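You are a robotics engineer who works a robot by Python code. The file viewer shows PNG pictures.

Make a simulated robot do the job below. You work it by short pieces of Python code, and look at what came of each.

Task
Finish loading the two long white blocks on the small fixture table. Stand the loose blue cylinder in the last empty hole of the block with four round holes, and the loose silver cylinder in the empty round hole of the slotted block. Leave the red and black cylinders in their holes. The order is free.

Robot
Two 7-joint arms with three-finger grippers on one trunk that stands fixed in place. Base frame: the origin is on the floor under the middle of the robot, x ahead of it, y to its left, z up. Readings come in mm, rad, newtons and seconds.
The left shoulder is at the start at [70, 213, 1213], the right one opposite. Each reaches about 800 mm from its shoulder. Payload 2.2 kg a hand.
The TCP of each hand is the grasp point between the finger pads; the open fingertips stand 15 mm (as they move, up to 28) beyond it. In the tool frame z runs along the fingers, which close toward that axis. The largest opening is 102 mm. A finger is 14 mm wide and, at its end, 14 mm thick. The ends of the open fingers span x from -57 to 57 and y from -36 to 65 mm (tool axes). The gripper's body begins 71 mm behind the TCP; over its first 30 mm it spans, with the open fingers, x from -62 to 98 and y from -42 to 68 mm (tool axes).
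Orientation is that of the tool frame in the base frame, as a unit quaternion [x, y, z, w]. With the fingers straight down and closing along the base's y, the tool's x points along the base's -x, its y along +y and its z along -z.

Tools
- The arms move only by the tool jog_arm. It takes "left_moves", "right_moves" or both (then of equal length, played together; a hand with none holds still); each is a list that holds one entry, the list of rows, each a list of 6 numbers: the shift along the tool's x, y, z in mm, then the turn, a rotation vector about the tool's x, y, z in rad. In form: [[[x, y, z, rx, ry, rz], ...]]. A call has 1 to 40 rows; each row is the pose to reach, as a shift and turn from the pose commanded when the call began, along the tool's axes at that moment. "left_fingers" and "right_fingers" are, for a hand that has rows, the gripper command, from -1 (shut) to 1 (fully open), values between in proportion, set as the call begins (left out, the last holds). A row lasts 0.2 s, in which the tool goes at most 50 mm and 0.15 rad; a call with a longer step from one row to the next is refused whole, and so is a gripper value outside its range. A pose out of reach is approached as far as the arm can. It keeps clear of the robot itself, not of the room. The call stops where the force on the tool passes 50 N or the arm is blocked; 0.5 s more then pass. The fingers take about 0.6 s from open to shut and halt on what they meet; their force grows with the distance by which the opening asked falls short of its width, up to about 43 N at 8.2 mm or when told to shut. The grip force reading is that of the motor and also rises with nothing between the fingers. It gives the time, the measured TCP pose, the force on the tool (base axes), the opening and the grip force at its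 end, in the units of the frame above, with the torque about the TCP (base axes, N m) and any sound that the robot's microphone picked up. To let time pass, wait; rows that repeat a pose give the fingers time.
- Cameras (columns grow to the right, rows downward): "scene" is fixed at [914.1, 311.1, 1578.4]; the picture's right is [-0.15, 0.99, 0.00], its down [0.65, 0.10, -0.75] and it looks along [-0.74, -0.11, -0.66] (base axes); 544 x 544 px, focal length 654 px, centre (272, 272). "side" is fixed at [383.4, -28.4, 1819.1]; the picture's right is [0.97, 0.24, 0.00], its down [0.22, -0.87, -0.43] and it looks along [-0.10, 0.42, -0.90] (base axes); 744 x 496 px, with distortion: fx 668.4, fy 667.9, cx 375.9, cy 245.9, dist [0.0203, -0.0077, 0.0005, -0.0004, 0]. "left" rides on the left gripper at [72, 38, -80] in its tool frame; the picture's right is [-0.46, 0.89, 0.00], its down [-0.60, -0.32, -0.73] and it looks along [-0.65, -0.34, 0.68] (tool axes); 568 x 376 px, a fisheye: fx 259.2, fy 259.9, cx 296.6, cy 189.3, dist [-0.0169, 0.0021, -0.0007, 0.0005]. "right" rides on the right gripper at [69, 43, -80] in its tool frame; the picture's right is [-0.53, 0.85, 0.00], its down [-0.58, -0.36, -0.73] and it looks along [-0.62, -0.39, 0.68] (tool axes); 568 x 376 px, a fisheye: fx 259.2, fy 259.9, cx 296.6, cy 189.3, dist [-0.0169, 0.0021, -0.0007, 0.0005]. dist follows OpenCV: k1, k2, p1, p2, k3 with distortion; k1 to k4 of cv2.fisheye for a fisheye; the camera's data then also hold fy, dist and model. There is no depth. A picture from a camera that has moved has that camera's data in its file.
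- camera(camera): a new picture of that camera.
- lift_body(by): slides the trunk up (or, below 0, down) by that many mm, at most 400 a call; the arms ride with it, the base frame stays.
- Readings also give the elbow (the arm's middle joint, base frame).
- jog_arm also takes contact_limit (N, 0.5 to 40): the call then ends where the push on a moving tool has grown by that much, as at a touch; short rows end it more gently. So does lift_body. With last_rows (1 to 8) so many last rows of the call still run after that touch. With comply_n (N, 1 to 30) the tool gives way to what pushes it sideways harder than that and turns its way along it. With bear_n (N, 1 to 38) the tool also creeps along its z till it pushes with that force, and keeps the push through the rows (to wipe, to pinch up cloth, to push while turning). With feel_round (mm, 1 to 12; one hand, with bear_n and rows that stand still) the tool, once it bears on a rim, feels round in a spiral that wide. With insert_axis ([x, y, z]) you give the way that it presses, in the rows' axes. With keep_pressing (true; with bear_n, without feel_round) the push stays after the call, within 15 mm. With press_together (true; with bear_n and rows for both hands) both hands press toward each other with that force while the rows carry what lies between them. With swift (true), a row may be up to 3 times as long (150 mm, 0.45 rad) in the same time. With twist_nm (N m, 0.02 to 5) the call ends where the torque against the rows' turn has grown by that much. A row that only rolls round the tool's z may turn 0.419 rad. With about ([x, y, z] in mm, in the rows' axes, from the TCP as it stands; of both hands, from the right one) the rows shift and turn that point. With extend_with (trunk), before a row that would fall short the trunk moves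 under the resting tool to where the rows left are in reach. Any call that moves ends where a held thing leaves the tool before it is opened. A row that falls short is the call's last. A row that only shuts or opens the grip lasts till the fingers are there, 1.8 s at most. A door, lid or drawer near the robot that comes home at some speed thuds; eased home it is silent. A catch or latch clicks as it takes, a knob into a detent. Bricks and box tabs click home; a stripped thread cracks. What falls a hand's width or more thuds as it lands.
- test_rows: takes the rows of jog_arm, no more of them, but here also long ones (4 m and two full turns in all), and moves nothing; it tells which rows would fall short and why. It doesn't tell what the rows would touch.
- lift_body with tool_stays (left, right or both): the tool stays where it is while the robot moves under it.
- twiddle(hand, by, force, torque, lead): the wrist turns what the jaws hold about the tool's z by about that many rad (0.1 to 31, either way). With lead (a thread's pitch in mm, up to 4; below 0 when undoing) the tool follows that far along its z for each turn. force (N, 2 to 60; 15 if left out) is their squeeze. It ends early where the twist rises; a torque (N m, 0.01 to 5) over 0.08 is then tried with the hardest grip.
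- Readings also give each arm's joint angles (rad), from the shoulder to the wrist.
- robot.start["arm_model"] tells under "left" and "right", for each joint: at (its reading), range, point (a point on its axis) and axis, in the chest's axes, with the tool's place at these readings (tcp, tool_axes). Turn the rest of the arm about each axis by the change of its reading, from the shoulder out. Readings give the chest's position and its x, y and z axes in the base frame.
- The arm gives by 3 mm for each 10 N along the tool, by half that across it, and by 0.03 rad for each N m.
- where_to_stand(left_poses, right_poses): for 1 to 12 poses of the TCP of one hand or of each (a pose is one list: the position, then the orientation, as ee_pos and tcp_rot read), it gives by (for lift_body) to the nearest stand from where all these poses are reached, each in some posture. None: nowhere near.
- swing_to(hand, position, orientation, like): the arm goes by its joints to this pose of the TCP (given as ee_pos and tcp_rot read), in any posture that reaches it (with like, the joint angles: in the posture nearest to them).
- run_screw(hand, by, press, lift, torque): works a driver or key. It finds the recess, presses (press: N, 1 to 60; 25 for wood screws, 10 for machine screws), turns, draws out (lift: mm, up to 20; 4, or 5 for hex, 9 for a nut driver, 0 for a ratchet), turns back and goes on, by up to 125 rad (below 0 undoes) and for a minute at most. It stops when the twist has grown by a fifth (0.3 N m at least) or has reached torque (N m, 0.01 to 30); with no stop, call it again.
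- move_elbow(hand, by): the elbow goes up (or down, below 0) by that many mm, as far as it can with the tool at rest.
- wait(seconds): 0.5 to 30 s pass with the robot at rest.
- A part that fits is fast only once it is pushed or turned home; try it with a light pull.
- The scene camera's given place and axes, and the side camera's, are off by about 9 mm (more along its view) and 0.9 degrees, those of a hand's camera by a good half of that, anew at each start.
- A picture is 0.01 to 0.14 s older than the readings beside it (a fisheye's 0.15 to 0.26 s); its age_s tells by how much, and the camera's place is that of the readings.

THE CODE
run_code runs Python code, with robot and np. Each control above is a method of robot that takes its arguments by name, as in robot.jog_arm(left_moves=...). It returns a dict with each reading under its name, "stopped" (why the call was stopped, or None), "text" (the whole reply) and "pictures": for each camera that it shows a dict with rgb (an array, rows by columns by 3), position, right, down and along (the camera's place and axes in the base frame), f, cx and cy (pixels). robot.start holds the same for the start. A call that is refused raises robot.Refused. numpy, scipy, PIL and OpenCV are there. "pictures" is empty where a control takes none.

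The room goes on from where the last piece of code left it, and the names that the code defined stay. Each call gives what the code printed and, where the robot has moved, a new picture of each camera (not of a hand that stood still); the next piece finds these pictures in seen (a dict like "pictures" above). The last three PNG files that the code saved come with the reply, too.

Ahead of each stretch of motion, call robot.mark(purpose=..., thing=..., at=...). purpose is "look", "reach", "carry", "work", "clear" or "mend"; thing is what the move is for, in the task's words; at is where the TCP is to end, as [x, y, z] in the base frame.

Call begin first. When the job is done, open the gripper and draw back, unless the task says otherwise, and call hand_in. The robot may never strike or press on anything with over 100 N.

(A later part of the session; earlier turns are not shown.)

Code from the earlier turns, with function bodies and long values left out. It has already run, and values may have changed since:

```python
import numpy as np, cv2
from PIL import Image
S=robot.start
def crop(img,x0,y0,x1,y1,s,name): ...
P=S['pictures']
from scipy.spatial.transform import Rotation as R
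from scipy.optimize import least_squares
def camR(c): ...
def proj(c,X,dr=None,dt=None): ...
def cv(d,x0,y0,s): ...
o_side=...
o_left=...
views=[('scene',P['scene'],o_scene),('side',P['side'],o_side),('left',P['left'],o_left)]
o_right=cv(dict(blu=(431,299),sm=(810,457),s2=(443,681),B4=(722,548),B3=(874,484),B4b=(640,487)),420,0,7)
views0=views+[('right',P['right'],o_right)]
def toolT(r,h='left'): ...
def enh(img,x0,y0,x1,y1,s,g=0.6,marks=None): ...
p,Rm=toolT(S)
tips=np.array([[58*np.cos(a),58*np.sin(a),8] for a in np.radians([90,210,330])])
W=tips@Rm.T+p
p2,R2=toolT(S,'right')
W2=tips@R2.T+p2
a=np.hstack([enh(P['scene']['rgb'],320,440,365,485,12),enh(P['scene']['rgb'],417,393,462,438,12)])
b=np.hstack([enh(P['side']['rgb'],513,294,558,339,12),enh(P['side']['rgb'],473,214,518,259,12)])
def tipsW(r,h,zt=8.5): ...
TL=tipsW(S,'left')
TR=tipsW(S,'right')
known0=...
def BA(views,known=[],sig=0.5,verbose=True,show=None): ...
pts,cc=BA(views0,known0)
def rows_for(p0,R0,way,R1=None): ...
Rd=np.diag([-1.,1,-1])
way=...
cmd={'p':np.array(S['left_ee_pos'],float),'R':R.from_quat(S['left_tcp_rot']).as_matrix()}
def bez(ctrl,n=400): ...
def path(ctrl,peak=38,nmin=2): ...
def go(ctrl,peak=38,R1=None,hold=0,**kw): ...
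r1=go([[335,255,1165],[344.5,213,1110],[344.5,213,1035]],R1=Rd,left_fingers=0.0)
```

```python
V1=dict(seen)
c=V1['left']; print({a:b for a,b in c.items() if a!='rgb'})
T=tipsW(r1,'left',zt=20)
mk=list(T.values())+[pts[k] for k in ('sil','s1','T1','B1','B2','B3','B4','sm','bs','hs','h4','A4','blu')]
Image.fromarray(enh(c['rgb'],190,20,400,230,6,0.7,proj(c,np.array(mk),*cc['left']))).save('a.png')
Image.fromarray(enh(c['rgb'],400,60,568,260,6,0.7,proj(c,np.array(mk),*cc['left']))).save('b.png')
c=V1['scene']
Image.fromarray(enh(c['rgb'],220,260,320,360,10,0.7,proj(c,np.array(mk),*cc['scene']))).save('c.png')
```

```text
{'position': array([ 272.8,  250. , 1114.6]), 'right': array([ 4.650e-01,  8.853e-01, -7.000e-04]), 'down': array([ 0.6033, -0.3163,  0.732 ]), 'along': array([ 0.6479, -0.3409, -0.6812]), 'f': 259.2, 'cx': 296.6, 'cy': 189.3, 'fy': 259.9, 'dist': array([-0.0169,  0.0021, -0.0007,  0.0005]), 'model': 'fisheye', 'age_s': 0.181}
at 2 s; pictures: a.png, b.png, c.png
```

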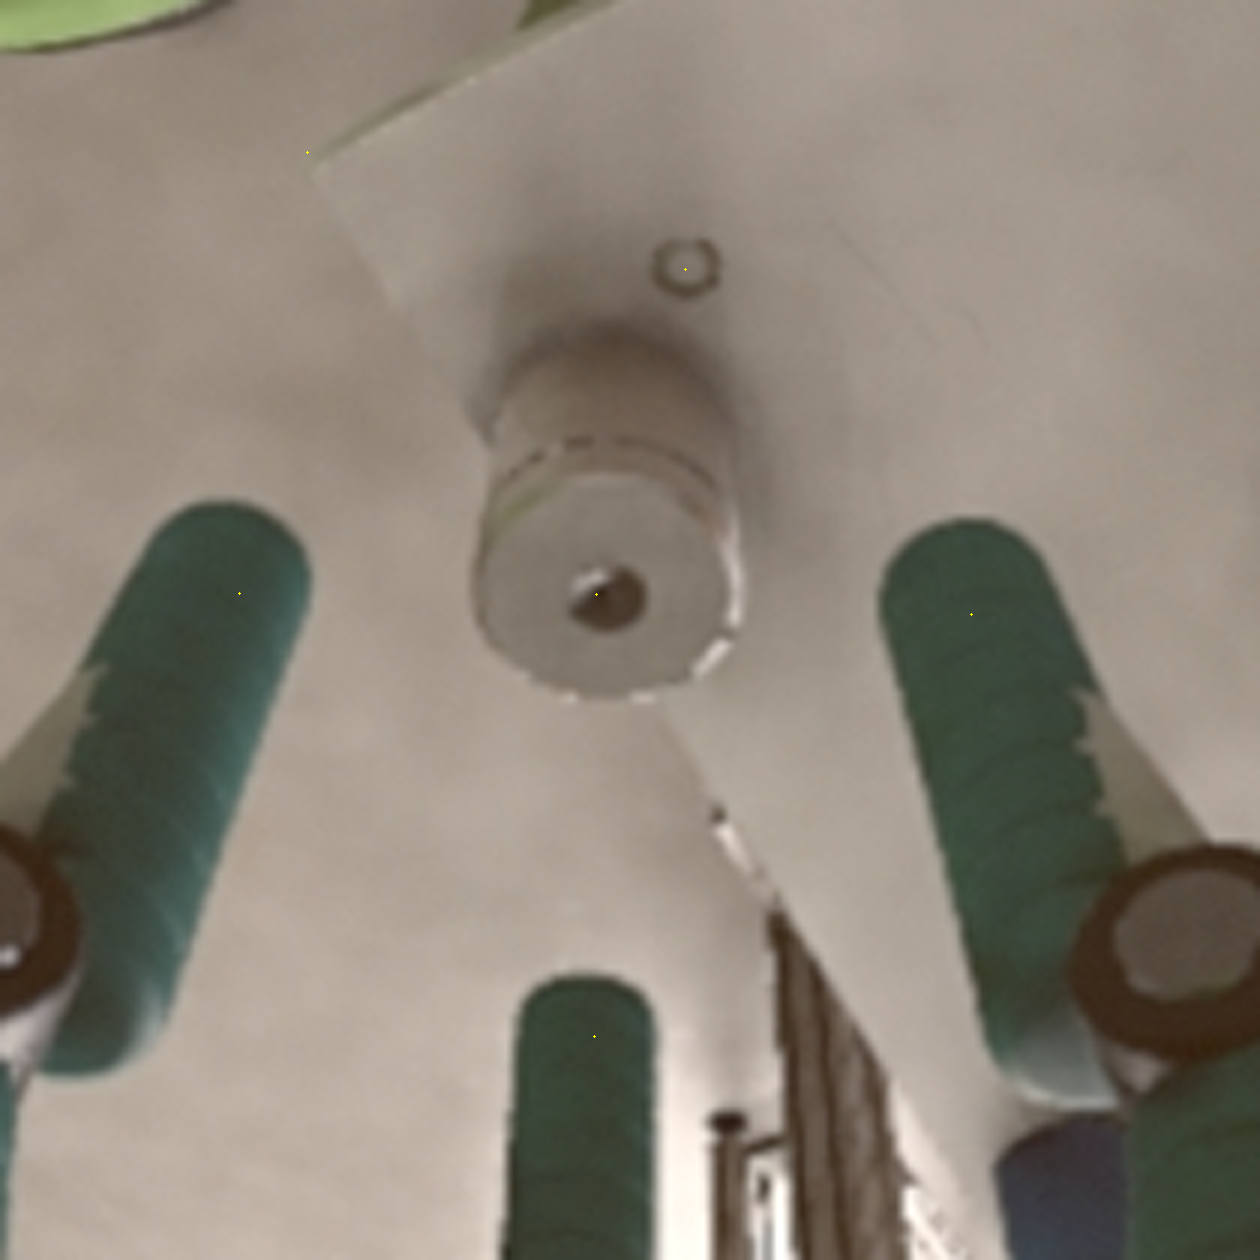

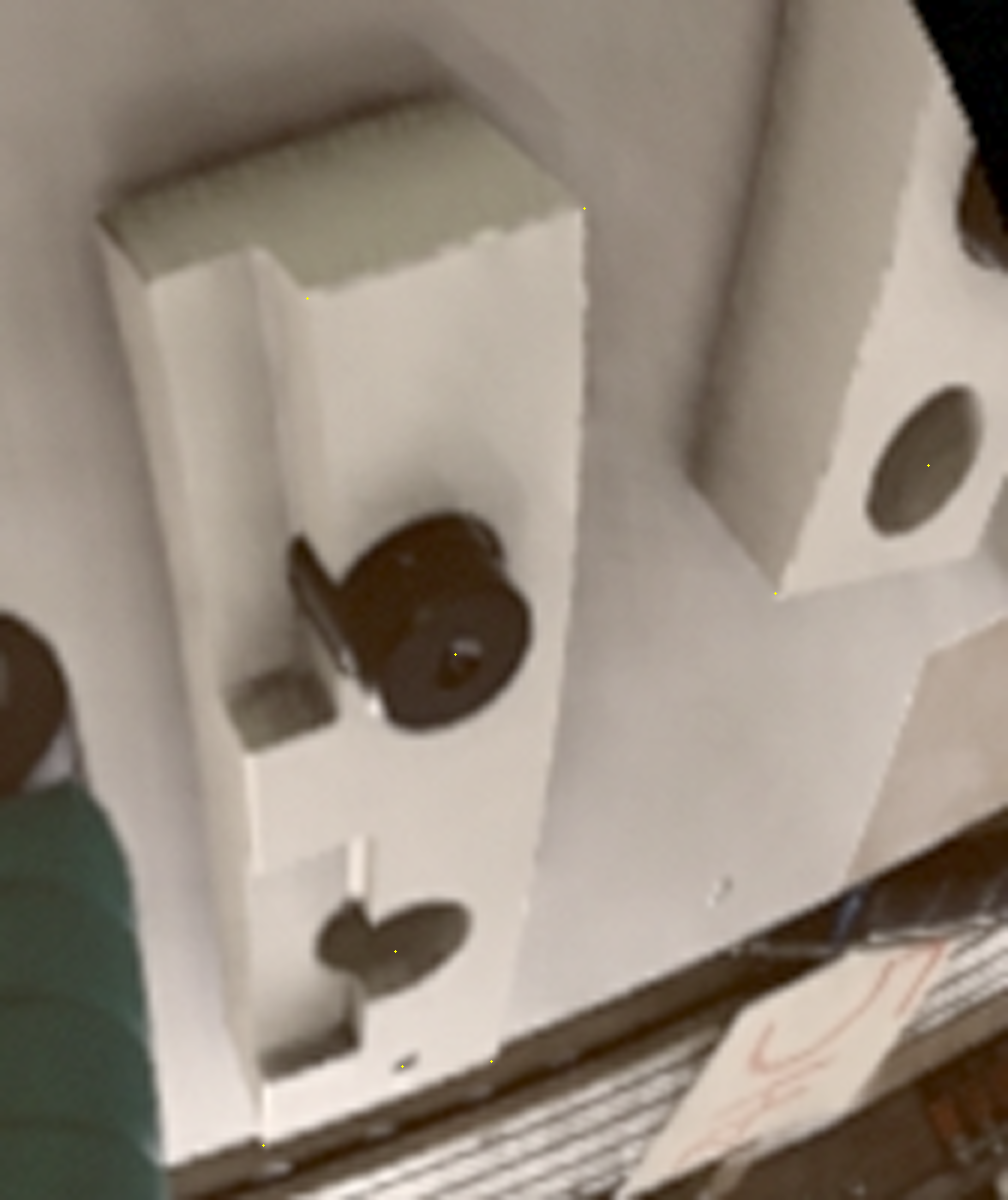

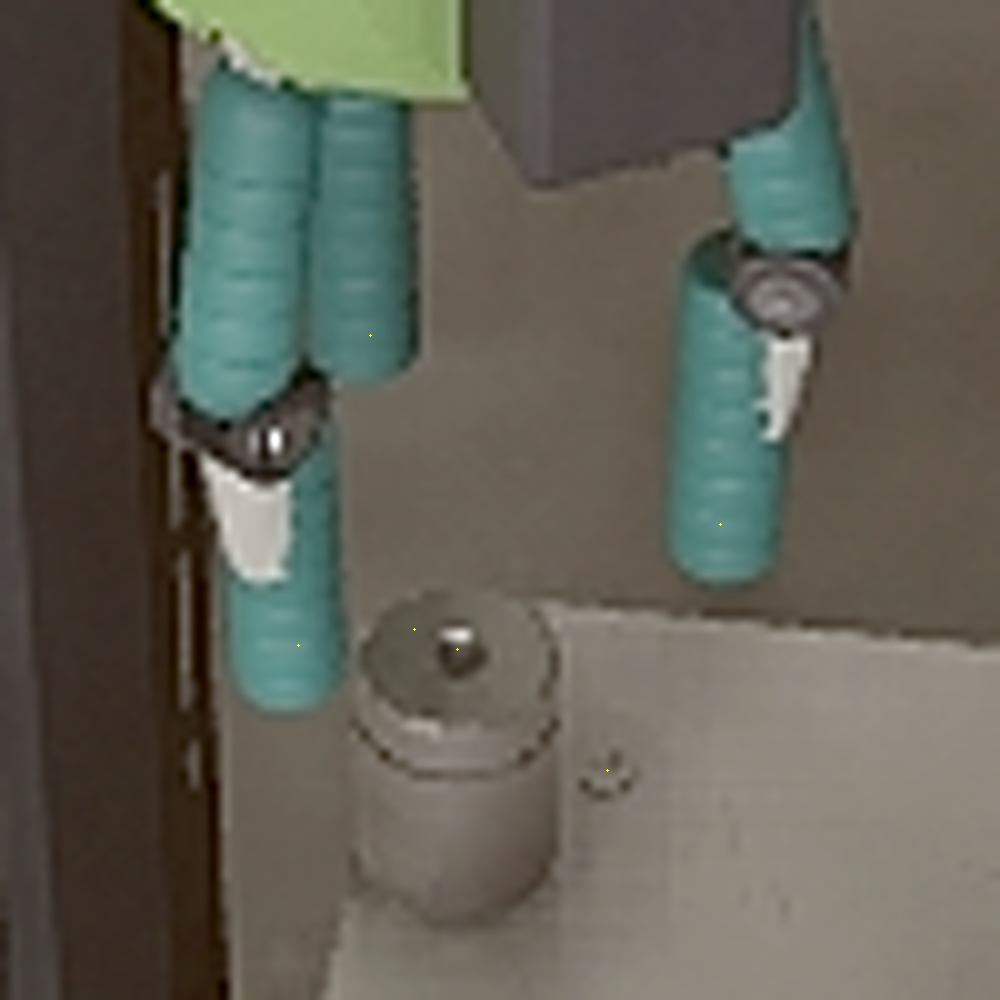

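```python
o_l1={**cv(dict(sil=(608,597),s1=(686,266)),190,20,6),**cv(dict(B1=(313,296),B2=(583,207),bs=(459,661),sm=(404,1064),h4=(923,461),A4=(780,596),B4=(264,1143),B3=(497,1052),s3=(720,890)),400,60,6)}
o_side.pop('T1',None); o_left.pop('T1',None)
views1=views0+[('left',V1['left'],o_l1)]
def tipsW(r,h,zt=8.5,extra=7.5):
    p,Rm=toolT(r,h); rad=r[h+'_finger_gap']/2+extra
    return {n:p+Rm@np.array([rad*np.cos(np.radians(n)),rad*np.sin(np.radians(n)),zt]) for n in (90,210,330)}
T=tipsW(r1,'left',zt=21)
known1=known0+[('left',V1['left'],T[330],(190+226/6,20+585/6),1.2),('left',V1['left'],T[90],(190+966/6,20+603/6),1.2),('left',V1['left'],T[210],(190+586/6,20+1035/6),1.2),
 ('scene',V1['scene'],T[90],(220+72.5,260+53.2),.6),('scene',V1['scene'],T[210],(220+28.7,260+65.9),.6),('scene',V1['scene'],T[330],(220+36.2,260+33.4),.6)]
pts,cc=BA(views1,known1)
```

```text
left [-0.28  0.15 -0.03] [5.6 1.7 4.9]
right [ 0.08 -0.26 -0.19] [ 6.1  3.2 -1.6]
scene [-0.08 -0.04 -0.22] [-5.5 -0.8  7.4]
side [-0.04 -0.4   0.66] [-1.9 -2.8  0.3]
A1 [275.2 434.9 982.3] [1.1 0.8 1.4] [0.4, 0.5]
A2 [286.1 486.  981.8] [1.1 0.9 1.4] [0.3, 0.3]
A3 [476.8 442.9 983. ] [0.9 0.8 1.3] [0.2, 0.2]
A4 [465.7 392.1 981.4] [0.7 0.6 0.7] [0.5, 1.5, 0.4, 0.3]
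A4b [465.8 393.3 953.5] [0.9 0.7 1.3] [0.3, 0.3]
B1 [383.2 309.  981.7] [0.5 0.4 0.6] [0.5, 0.3, 0.2]
B2 [383.6 347.1 981.8] [0.5 0.5 0.6] [0.2, 0.3, 0.0, 0.2]
B3 [578.5 347.2 982. ] [0.7 0.7 0.9] [0.2, 0.4, 1.7, 0.2, 0.9]
B4 [578.7 294.1 982.1] [0.7 0.6 0.8] [0.2, 0.1, 0.5, 0.3, 0.1]
B4b [578.7 294.3 953.4] [0.7 0.7 1. ] [0.1, 0.4, 0.3]
T3 [549.8 481.4 951.9] [1.  0.9 1.5] [0.1, 0.2]
b4 [398.6 433.4 994.5] [0.7 0.6 0.9] [0.3, 0.7, 0.3]
blu [496.5 220.  991.6] [0.6 0.5 0.8] [0.1, 0.2, 0.1, 0.2]
bs [433.5 320.7 994.6] [0.6 0.5 0.6] [0.3, 0.1, 1.0, 0.3]
h4 [449.  422.8 981.9] [0.7 0.6 0.7] [0.2, 0.5, 0.5]
hs [521.4 320.5 981.2] [0.8 0.7 1.2] [0.2, 0.2]
r1 [304.3 454.9 997.6] [0.7 0.6 1. ] [0.1, 0.2, 0.1]
r2 [352.6 444.2 997.6] [0.7 0.6 1. ] [0.2, 0.2]
s1 [330.6 231.  953.2] [0.4 0.4 0.8] [0.3, 0.6, 1.3, 0.1]
s2 [608.3 230.8 952.2] [0.7 0.7 1. ] [0.4, 0.6, 0.5, 0.4]
s3 [609.1 430.8 952.2] [1.1 1.  1.3] [0.4, 0.5, 0.2]
sil [345.2 214.3 987.8] [0.4 0.4 0.7] [0.4, 0.4, 0.5, 0.4]
sm [565.4 324.8 982.2] [0.7 0.6 0.8] [0.2, 0.3, 0.1, 0.1, 0.1]
left [0.1 0.9]; left [-0.6  1.2]; left [-0.1 -3.5]; scene [-1.5  0.7]; scene [ 0.2 -0.5]; scene [-1.9 -0.5]; scene [-0.3 -0.8]; scene [-0.3  0.4]; side [ 0.1 -0.3]; side [-0.8 -0.8]; right [-0.7  1.1]; right [ 0.2 -1.8]; right [ 0.5 -0.1]; left [ 1.1 -0. ]; left [1.1 0.2]; left [ 1.  -0.5]; scene [-0.5 -0.2]; scene [ 0.4 -0.6]; scene [0.3 0.4];
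at 2 s; pictures: none, as the robot has not moved
```

```python
robot.mark(purpose='reach',thing='silver cylinder',at=[345,214,1002])
r=go([[344.8,213.3,1002.3]],peak=16)
def fingers(v,n=1):
    r=robot.jog_arm(left_moves=[[[0,0,0,0,0,0]]*n],left_fingers=v); print(r['text']); return r
r2=fingers(-0.62)
```

```text
time_s: 3.9
left_ee_pos: [343.8, 213.3, 1001.2]
left_tcp_rot: [-0.001, 1.0, -0.001, 0.001]
left_ft_force: [-0.4, 0.3, 0.2]
left_moment: [-0.01, -0.03, 0.02]
left_finger_gap: 49.3
left_grip_force: 0.0
left_joint angles: [-0.682, 2.358, 0.525, 2.363, 1.81, -0.948, 1.18]
left_elbow: [231.1, 416.9, 1371.8]
right_ee_pos: [412.6, 7.5, 1177.7]
right_tcp_rot: [0.0, 1.0, 0.001, 0.0]
right_ft_force: [-0.1, -0.4, 0.1]
right_moment: [0.02, 0.02, 0.01]
right_finger_gap: 99.6
right_grip_force: 0.0
right_joint angles: [1.868, 0.223, -1.342, 1.602, -1.26, 1.847, -1.686]
right_elbow: [353.9, -250.0, 1304.9]
left joints allow a turn about the tool's z of: [4.189, -1.92]
trunk travel left (down, up): [-750.0, 190.0]
chest position: [0.4, 1.1, 1212.1]
chest axes: [[1.0, 0.0, 0.0001], [0.0, 1.0, 0.0], [-0.0001, 0.0, 1.0]]
time_s: 4.4
left_ee_pos: [343.7, 213.3, 1001.2]
left_tcp_rot: [-0.001, 1.0, -0.001, 0.001]
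left_ft_force: [-0.7, -0.2, 0.6]
left_mean force: [0.14, 0.13, 0.24]
left_moment: [0.01, -0.01, -0.02]
left_finger_gap: 22.9
left_grip_force: 23.2
left_joint angles: [-0.682, 2.358, 0.525, 2.363, 1.81, -0.948, 1.182]
left_elbow: [231.1, 416.9, 1371.8]
right_ee_pos: [412.6, 7.4, 1177.7]
right_tcp_rot: [0.0, 1.0, 0.001, 0.0]
right_ft_force: [0.0, -0.1, -0.8]
right_mean force: [-0.26, 0.29, 0.24]
right_moment: [0.02, 0.04, -0.02]
right_finger_gap: 99.6
right_grip_force: 0.0
right_joint angles: [1.868, 0.223, -1.342, 1.602, -1.26, 1.847, -1.686]
right_elbow: [353.9, -250.0, 1304.9]
left joints allow a turn about the tool's z of: [4.189, -1.92]
trunk travel left (down, up): [-750.0, 190.0]
chest position: [0.4, 1.0, 1212.1]
chest axes: [[1.0, 0.0, 0.0001], [0.0, 1.0, 0.0001], [-0.0001, -0.0001, 1.0]]
at 4 s; pictures: scene, left, side
```

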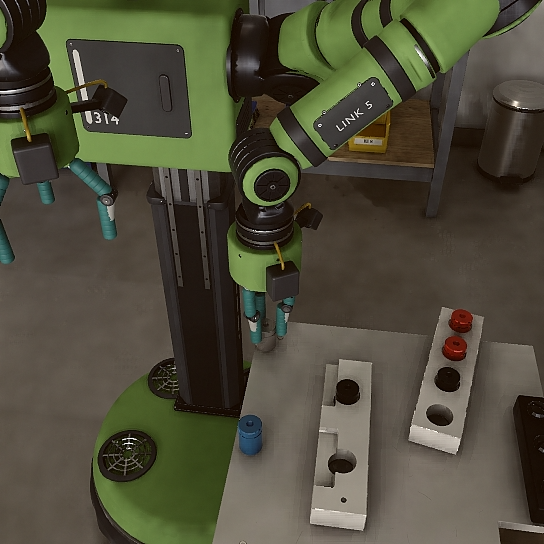

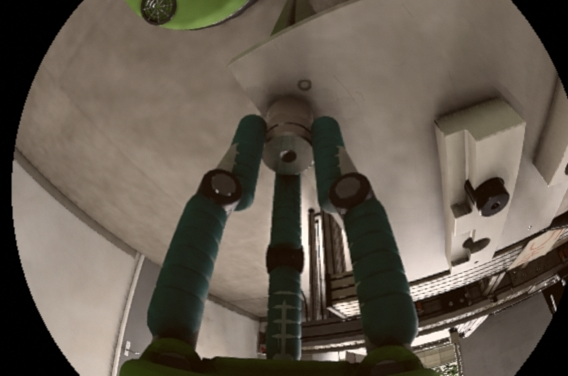

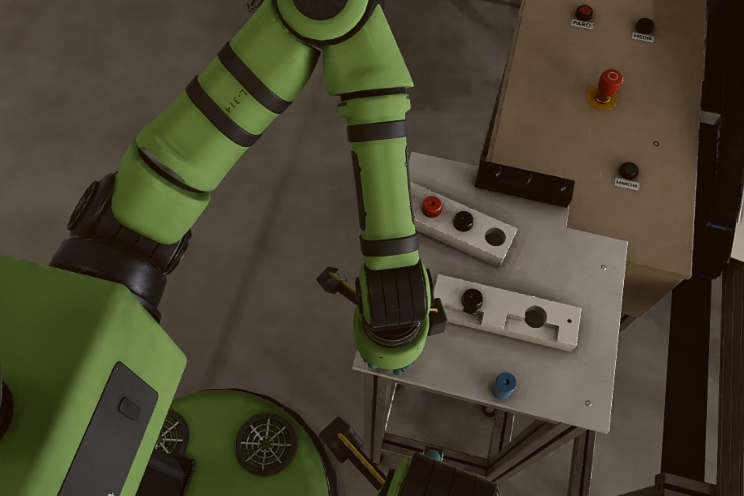

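```python
V2={'left':robot.camera(camera='left')['pictures']['left'],'scene':robot.camera(camera='scene')['pictures']['scene']}
def circ(C,rad,n=36,Rm=np.eye(3)):
    a=np.linspace(0,2*np.pi,n,endpoint=False)
    return np.array(C)+np.stack([rad*np.cos(a),rad*np.sin(a),0*a],1)@Rm.T
p,Rm=toolT(r2)
mk=np.vstack([circ(p+Rm@[0,0,13.5],12.5,Rm=Rm),circ(p+Rm@[0,0,48.5],12.5,Rm=Rm),[p+Rm@[0,0,13.5]],[pts['s1']],list(tipsW(r2,'left',21).values())])
c=V2['left']; Image.fromarray(enh(c['rgb'],220,60,360,200,8,0.6,proj(c,mk,*cc['left']))).save('a.png')
c=V2['scene']; Image.fromarray(enh(c['rgb'],230,295,300,365,14,0.6,proj(c,mk,*cc['scene']))).save('b.png')
```

```text
at 4 s; pictures: a.png, b.png
```

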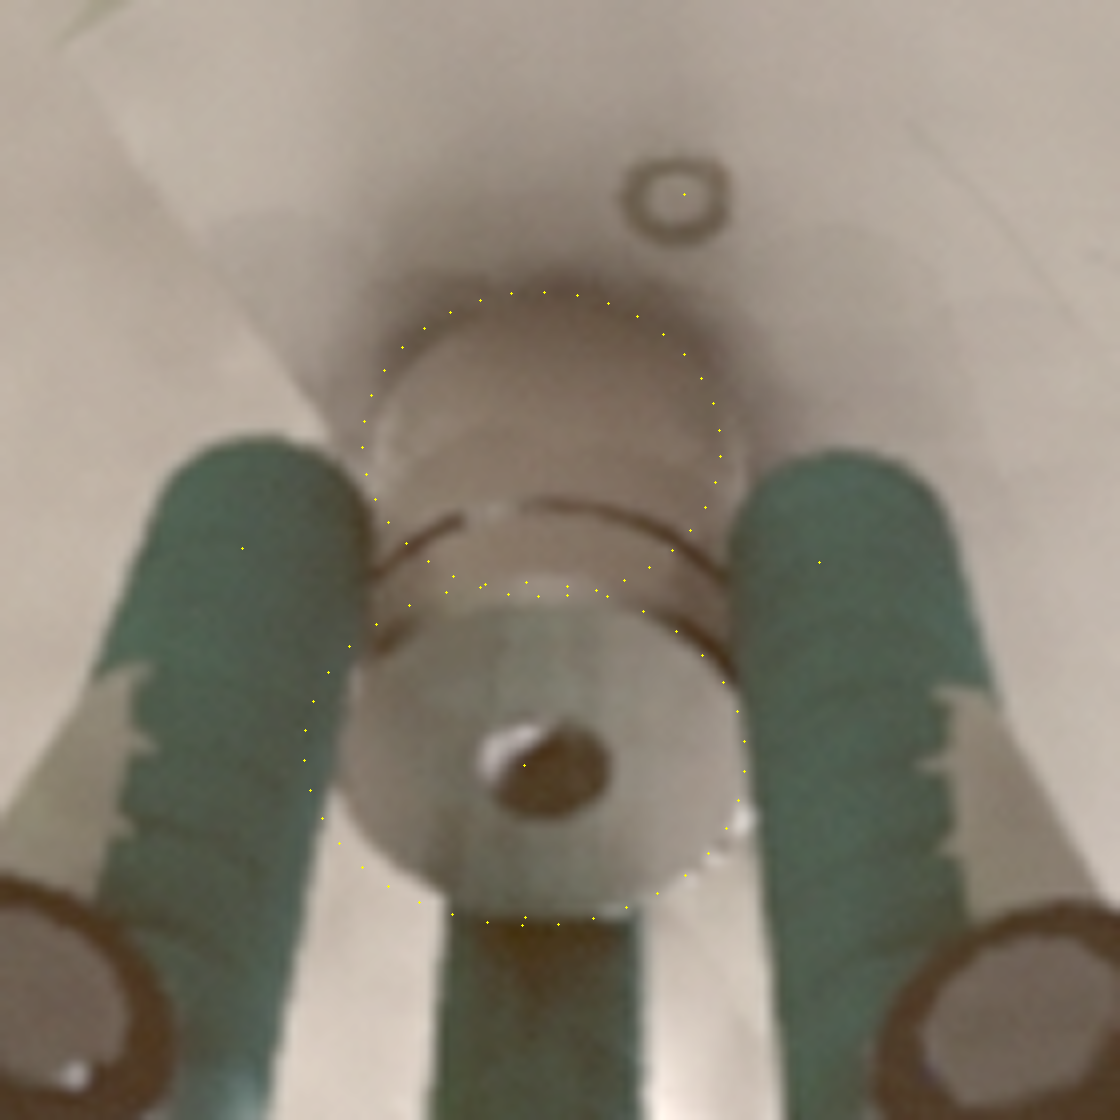

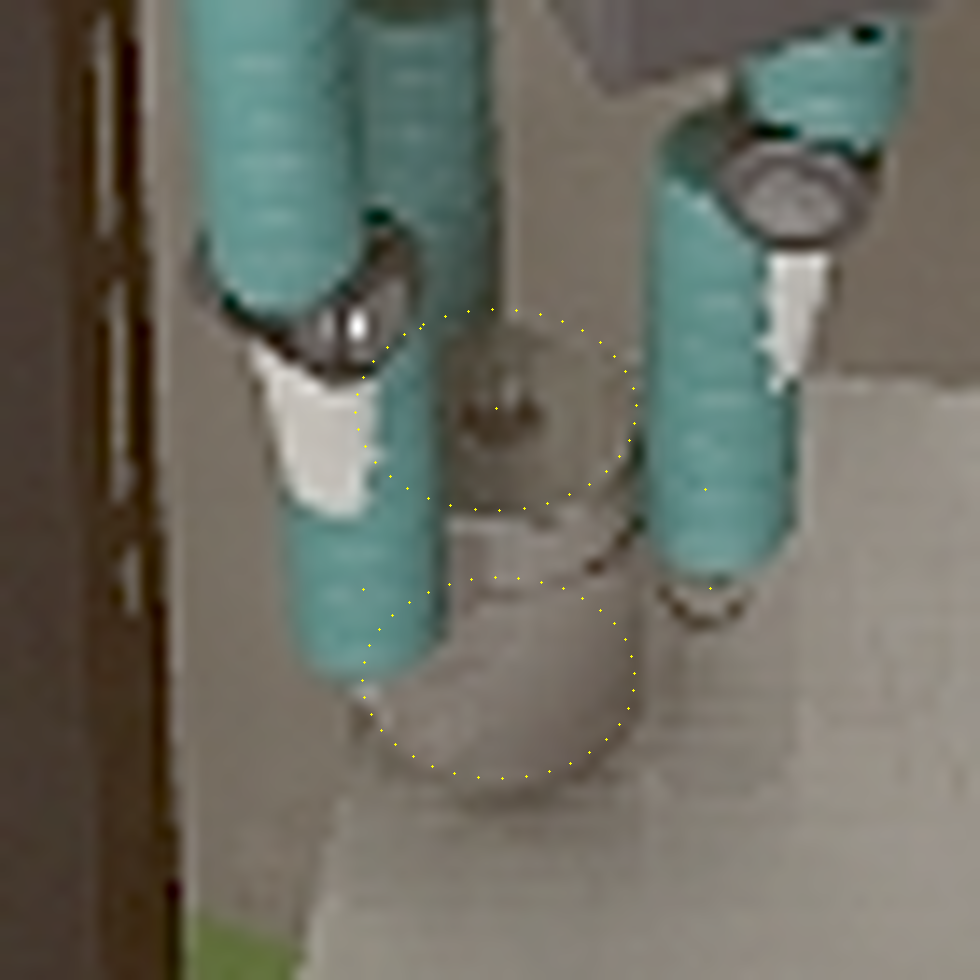

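```python
robot.mark(purpose='carry',thing='silver cylinder to the empty round hole of the slotted block',at=[521,320,1011])
r3=go([[344.8,213.3,1105],[400,235,1085],[521,320,1110],[521,320,1042]],peak=36,hold=1)
V3={'left':robot.camera(camera='left')['pictures']['left'],'scene':robot.camera(camera='scene')['pictures']['scene'],'side':robot.camera(camera='side')['pictures']['side']}
p,Rm=toolT(r3)
hs=pts['hs'].copy(); hs[2]=982
mk=np.vstack([circ(p+Rm@[0,0,13.5],12.5,Rm=Rm),circ(p+Rm@[0,0,48.5],12.5,Rm=Rm),[p+Rm@[0,0,13.5]],circ(hs,15),[pts[k] for k in ('sm','B3','B4')]])
c=V3['left']; Image.fromarray(enh(c['rgb'],220,50,360,200,8,0.7,proj(c,mk,*cc['left']))).save('a.png')
c=V3['scene']; Image.fromarray(enh(c['rgb'],305,405,385,505,12,0.7,proj(c,mk,*cc['scene']))).save('b.png')
```

```text
time_s: 7.4
left_ee_pos: [520.1, 320.3, 1041.7]
left_tcp_rot: [-0.001, 1.0, 0.0, 0.001]
left_ft_force: [-0.7, 0.5, -0.4]
left_moment: [-0.02, 0.01, -0.06]
left_finger_gap: 22.2
left_grip_force: 25.3
left_joint angles: [-0.902, 2.396, 0.628, 1.492, 2.115, -1.211, 0.415]
left_elbow: [266.8, 404.6, 1337.1]
right_ee_pos: [412.7, 7.5, 1177.6]
right_tcp_rot: [0.0, 1.0, 0.001, 0.0]
right_ft_force: [0.4, 0.3, 0.5]
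right_moment: [-0.02, -0.01, -0.04]
right_finger_gap: 99.6
right_grip_force: 0.1
right_joint angles: [1.868, 0.223, -1.342, 1.602, -1.26, 1.847, -1.686]
right_elbow: [353.9, -250.0, 1304.9]
left joints allow a turn about the tool's z of: [3.491, -2.618]
trunk travel left (down, up): [-750.0, 190.0]
chest position: [0.5, 1.2, 1212.1]
chest axes: [[1.0, 0.0, 0.0], [0.0, 1.0, 0.0], [0.0, 0.0, 1.0]]
at 7 s; pictures: scene, left, side, a.png, b.png
```

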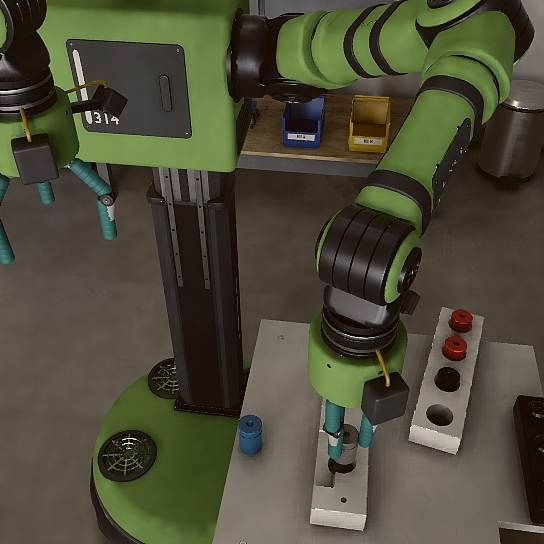

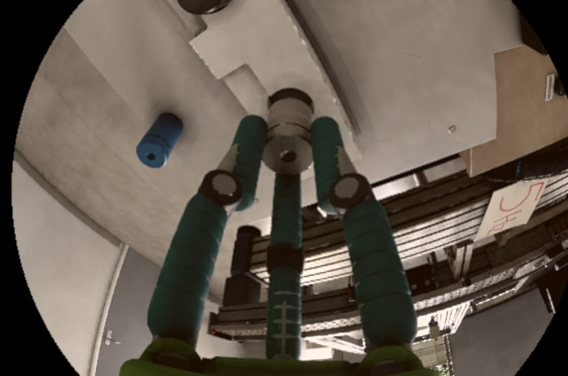

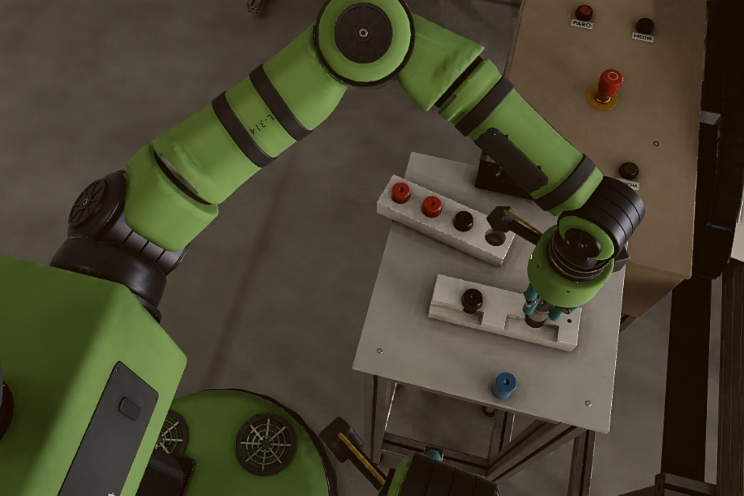

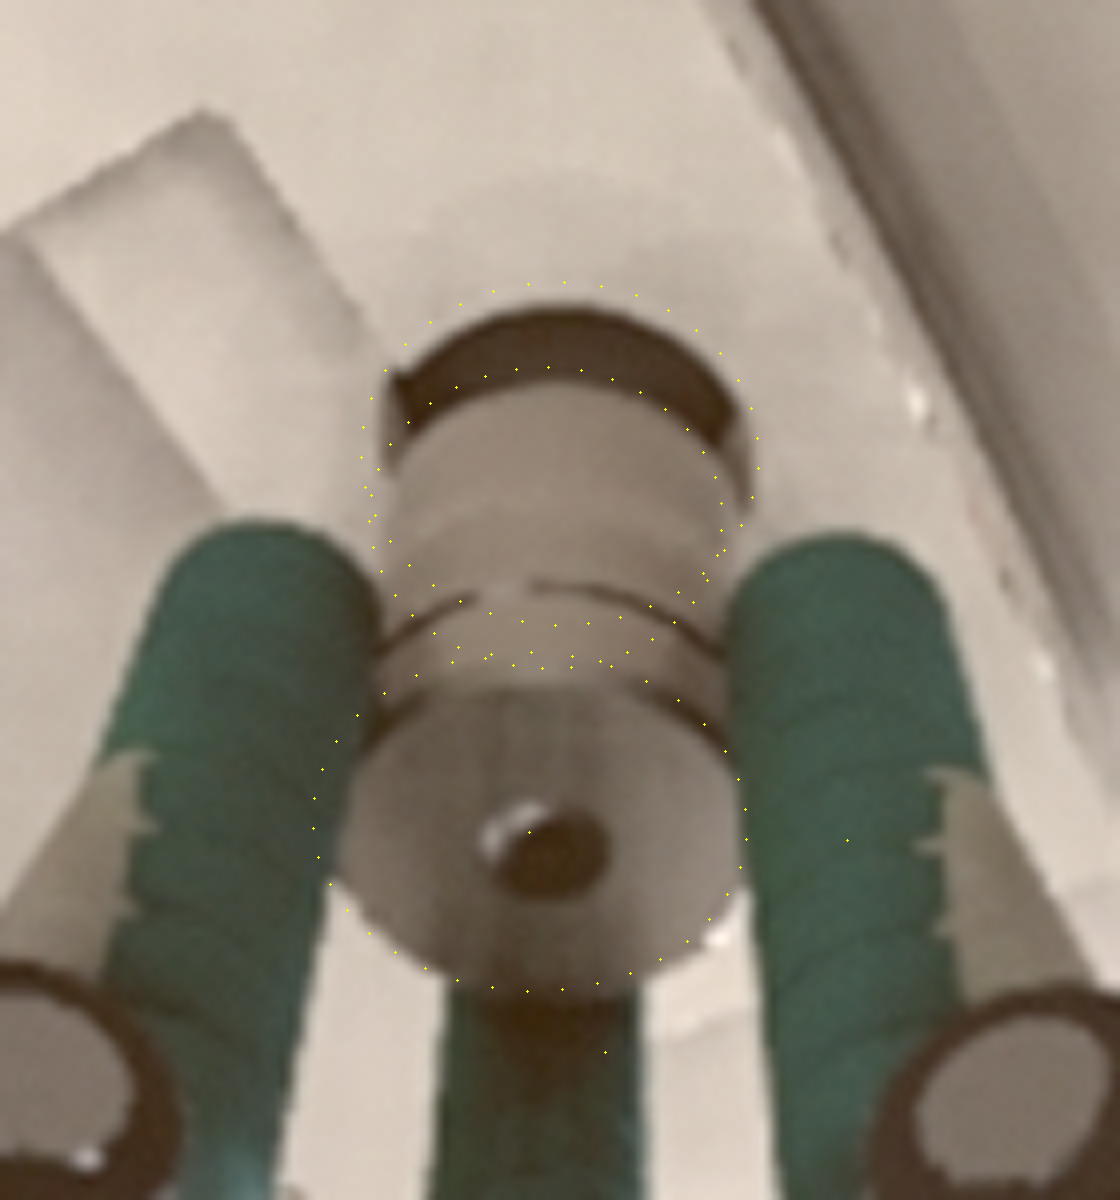

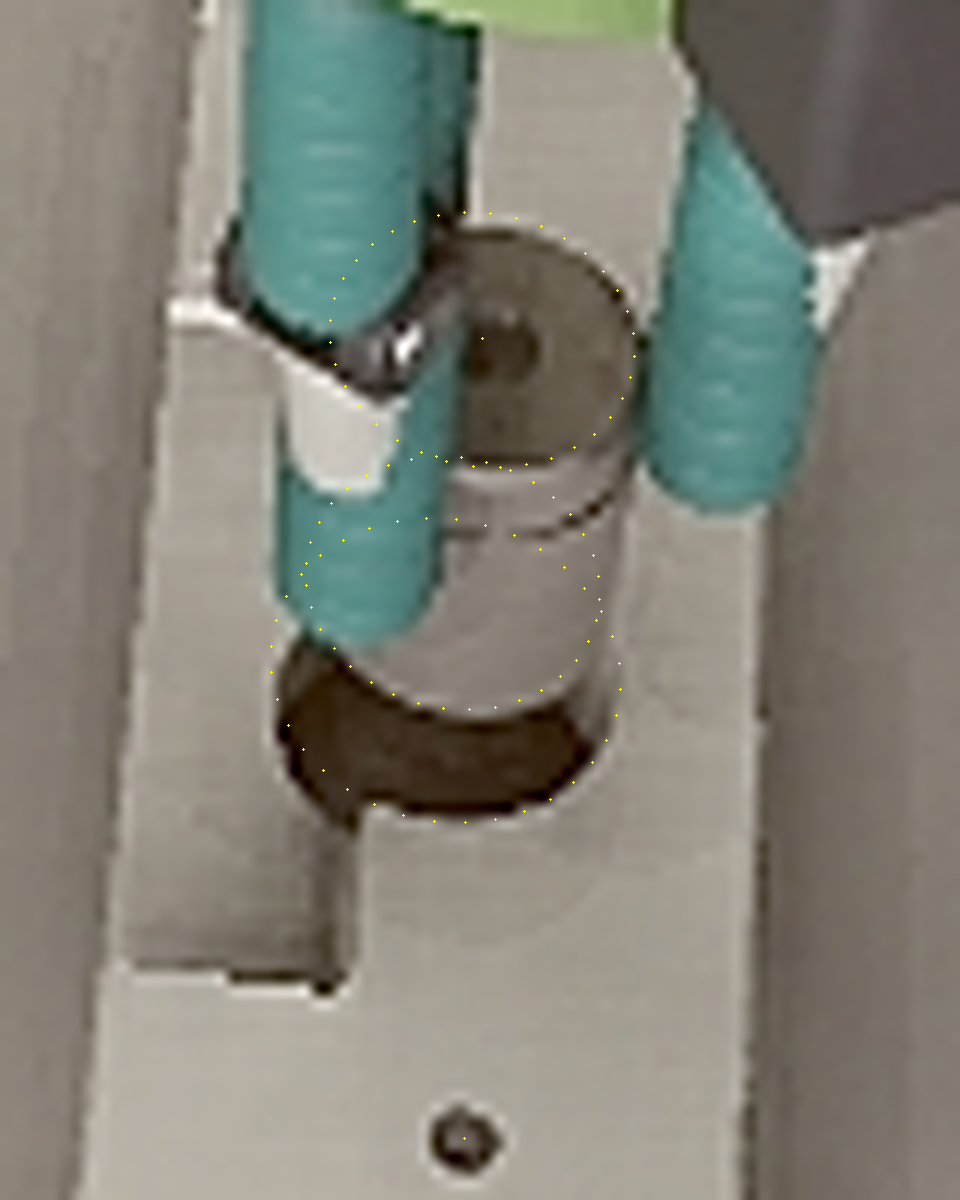

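```python
def lower(dxy,dz,limit=4):
    way=[cmd['p']+np.array([dxy[0]*min(1,(i+1)/2),dxy[1]*min(1,(i+1)/2),-d]) for i,d in enumerate(dz)]
    r=robot.jog_arm(left_moves=[rows_for(cmd['p'],cmd['R'],way)],contact_limit=limit)
    cmd['p']=way[-1].copy()
    if r['stopped'] is not None: cmd['p'][2]=r['left_ee_pos'][2]
    print(r['stopped']); print(r['text'])
    return r
r4=lower((0.9,-0.5),[2.5,6,9,11.5,14.5,18,21.5,24.5,27,28.5,29.5,30.3,31.1,31.9,32.7])
V4={'left':robot.camera(camera='left')['pictures']['left'],'scene':robot.camera(camera='scene')['pictures']['scene'],'side':robot.camera(camera='side')['pictures']['side']}
c=V4['left']; Image.fromarray(enh(c['rgb'],220,70,360,200,8,0.7)).save('a.png')
c=V4['scene']; Image.fromarray(enh(c['rgb'],305,415,385,505,12,0.7)).save('b.png')
```

```text
None
time_s: 10.6
left_ee_pos: [521.8, 320.8, 1011.1]
left_tcp_rot: [-0.001, 1.0, 0.0, 0.001]
left_ft_force: [0.8, 0.6, 2.0]
left_moment: [0.03, 0.0, -0.01]
left_finger_gap: 22.2
left_grip_force: 25.0
left_joint angles: [-0.963, 2.4, 0.618, 1.497, 2.091, -1.141, 0.428]
left_elbow: [275.2, 405.4, 1327.3]
right_ee_pos: [412.5, 7.4, 1177.8]
right_tcp_rot: [0.0, 1.0, 0.001, 0.0]
right_ft_force: [-0.5, 0.4, -0.2]
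right_moment: [0.0, 0.02, -0.03]
right_finger_gap: 99.6
right_grip_force: 0.0
right_joint angles: [1.868, 0.223, -1.342, 1.602, -1.26, 1.847, -1.686]
right_elbow: [353.9, -250.0, 1304.9]
left joints allow a turn about the tool's z of: [3.491, -2.618]
trunk travel left (down, up): [-750.0, 190.0]
chest position: [-1.3, -0.5, 1213.7]
chest axes: [[1.0, 0.0, 0.0003], [0.0, 1.0, 0.0], [-0.0003, 0.0, 1.0]]
at 11 s; pictures: scene, left, side, a.png, b.png
```

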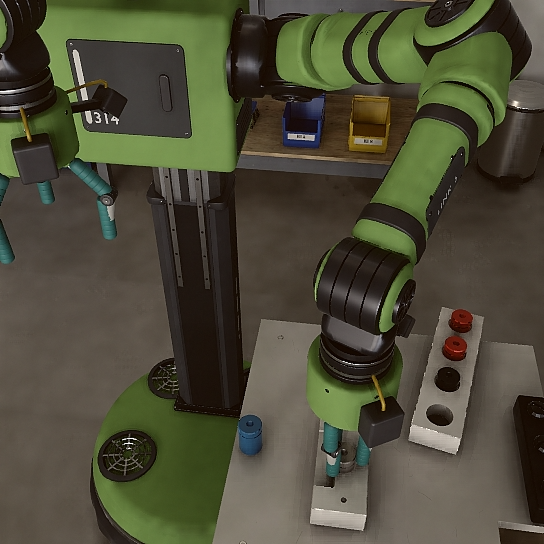

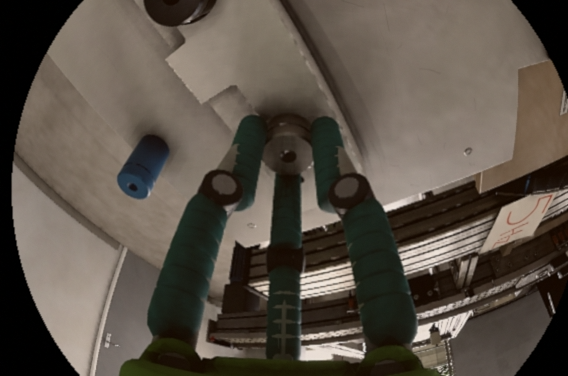

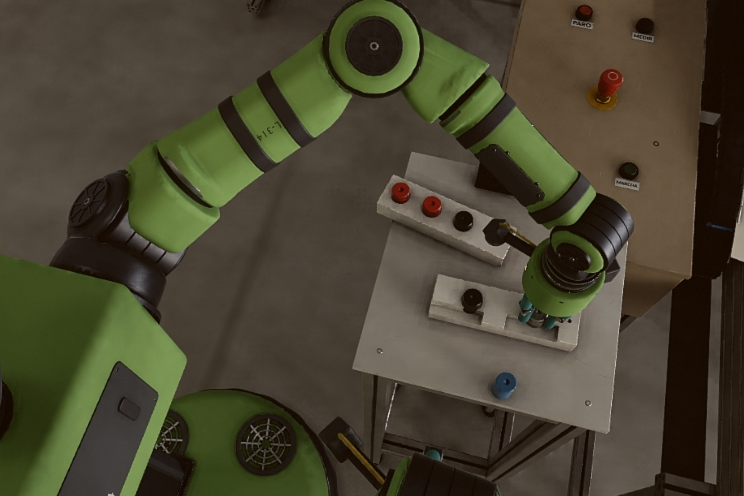

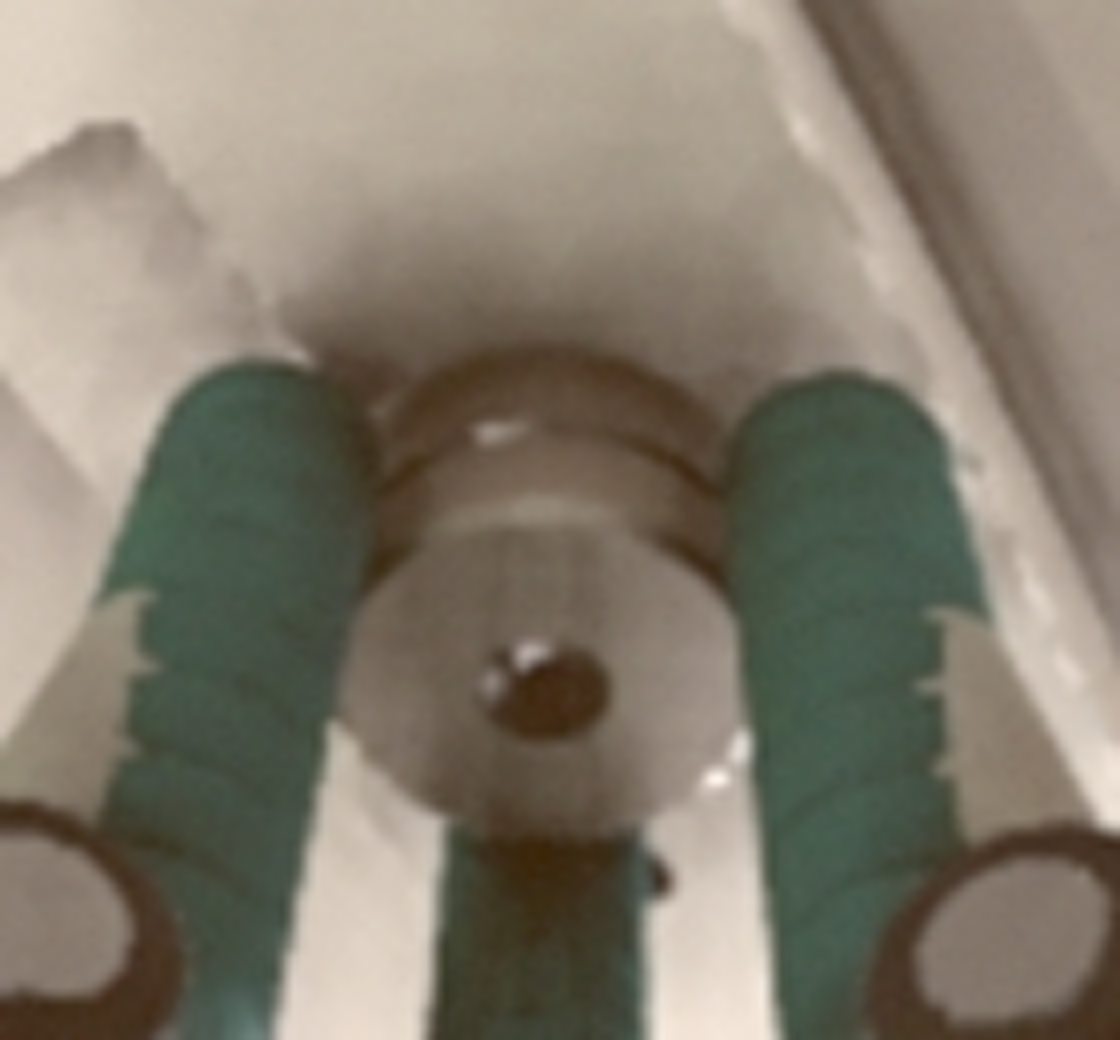

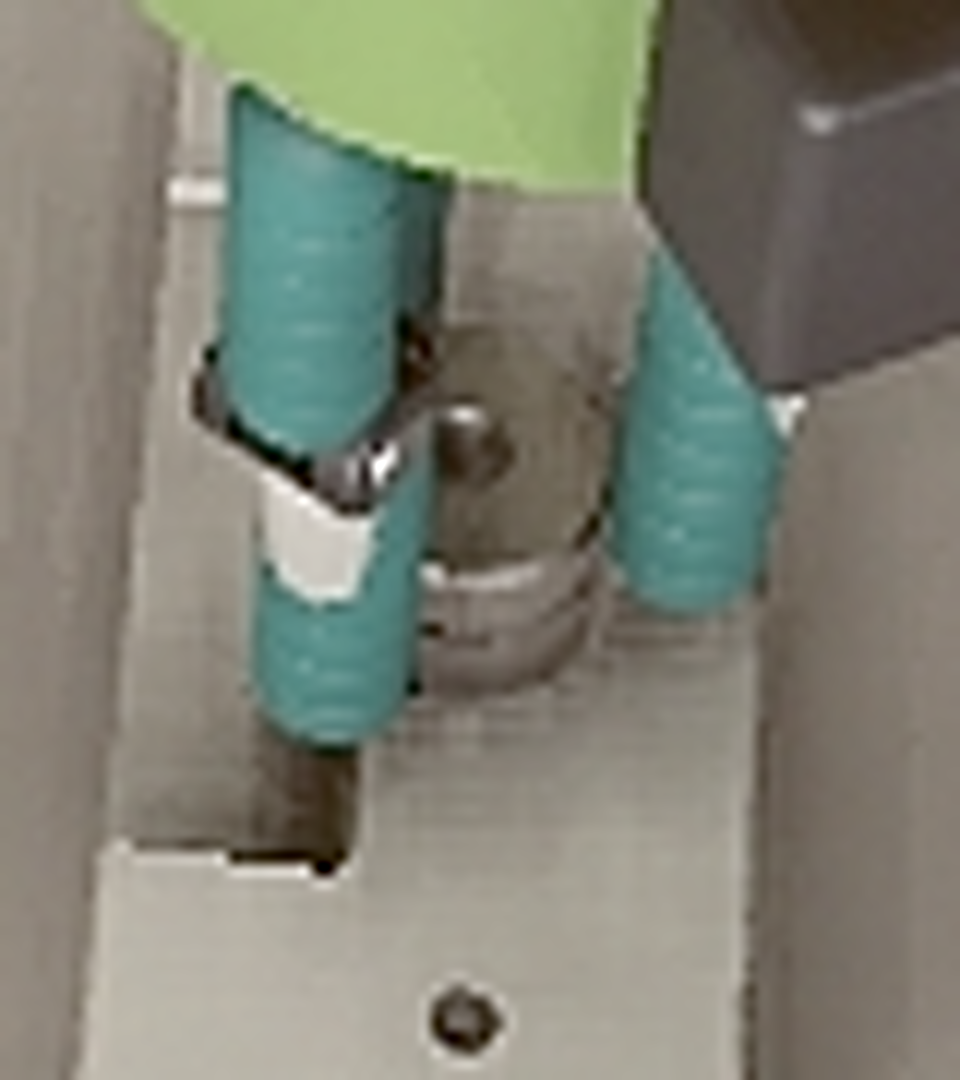

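```python
b=pts['blu']
mk=np.vstack([circ(b,12.5),circ([b[0],b[1],952.7],12.5),[b]])
a1=enh(V3['left']['rgb'],125,100,195,180,8,0.6,proj(V3['left'],mk,*cc['left']))
a2=enh(V4['left']['rgb'],108,125,178,205,8,0.6,proj(V4['left'],mk,*cc['left']))
Image.fromarray(np.hstack([a1,a2])).save('a.png')
h=pts['h4']
mk=np.vstack([circ(h,14.2),[h]])
a1=enh(P['scene']['rgb'],417,393,462,438,12,0.8,proj(P['scene'],mk,*cc['scene']))
a2=enh(P['side']['rgb'],473,214,518,259,12,0.8,proj(P['side'],mk,*cc['side']))
a3=enh(P['left']['rgb'],367,95,412,140,12,0.8,proj(P['left'],mk,*cc['left']))
a4=enh(V1['left']['rgb'],523,115,568,160,12,0.8,proj(V1['left'],mk,*cc['left']))
Image.fromarray(np.vstack([np.hstack([a1,a2]),np.hstack([a3,a4])])).save('b.png')
```

```text
at 11 s; pictures: a.png, b.png
```

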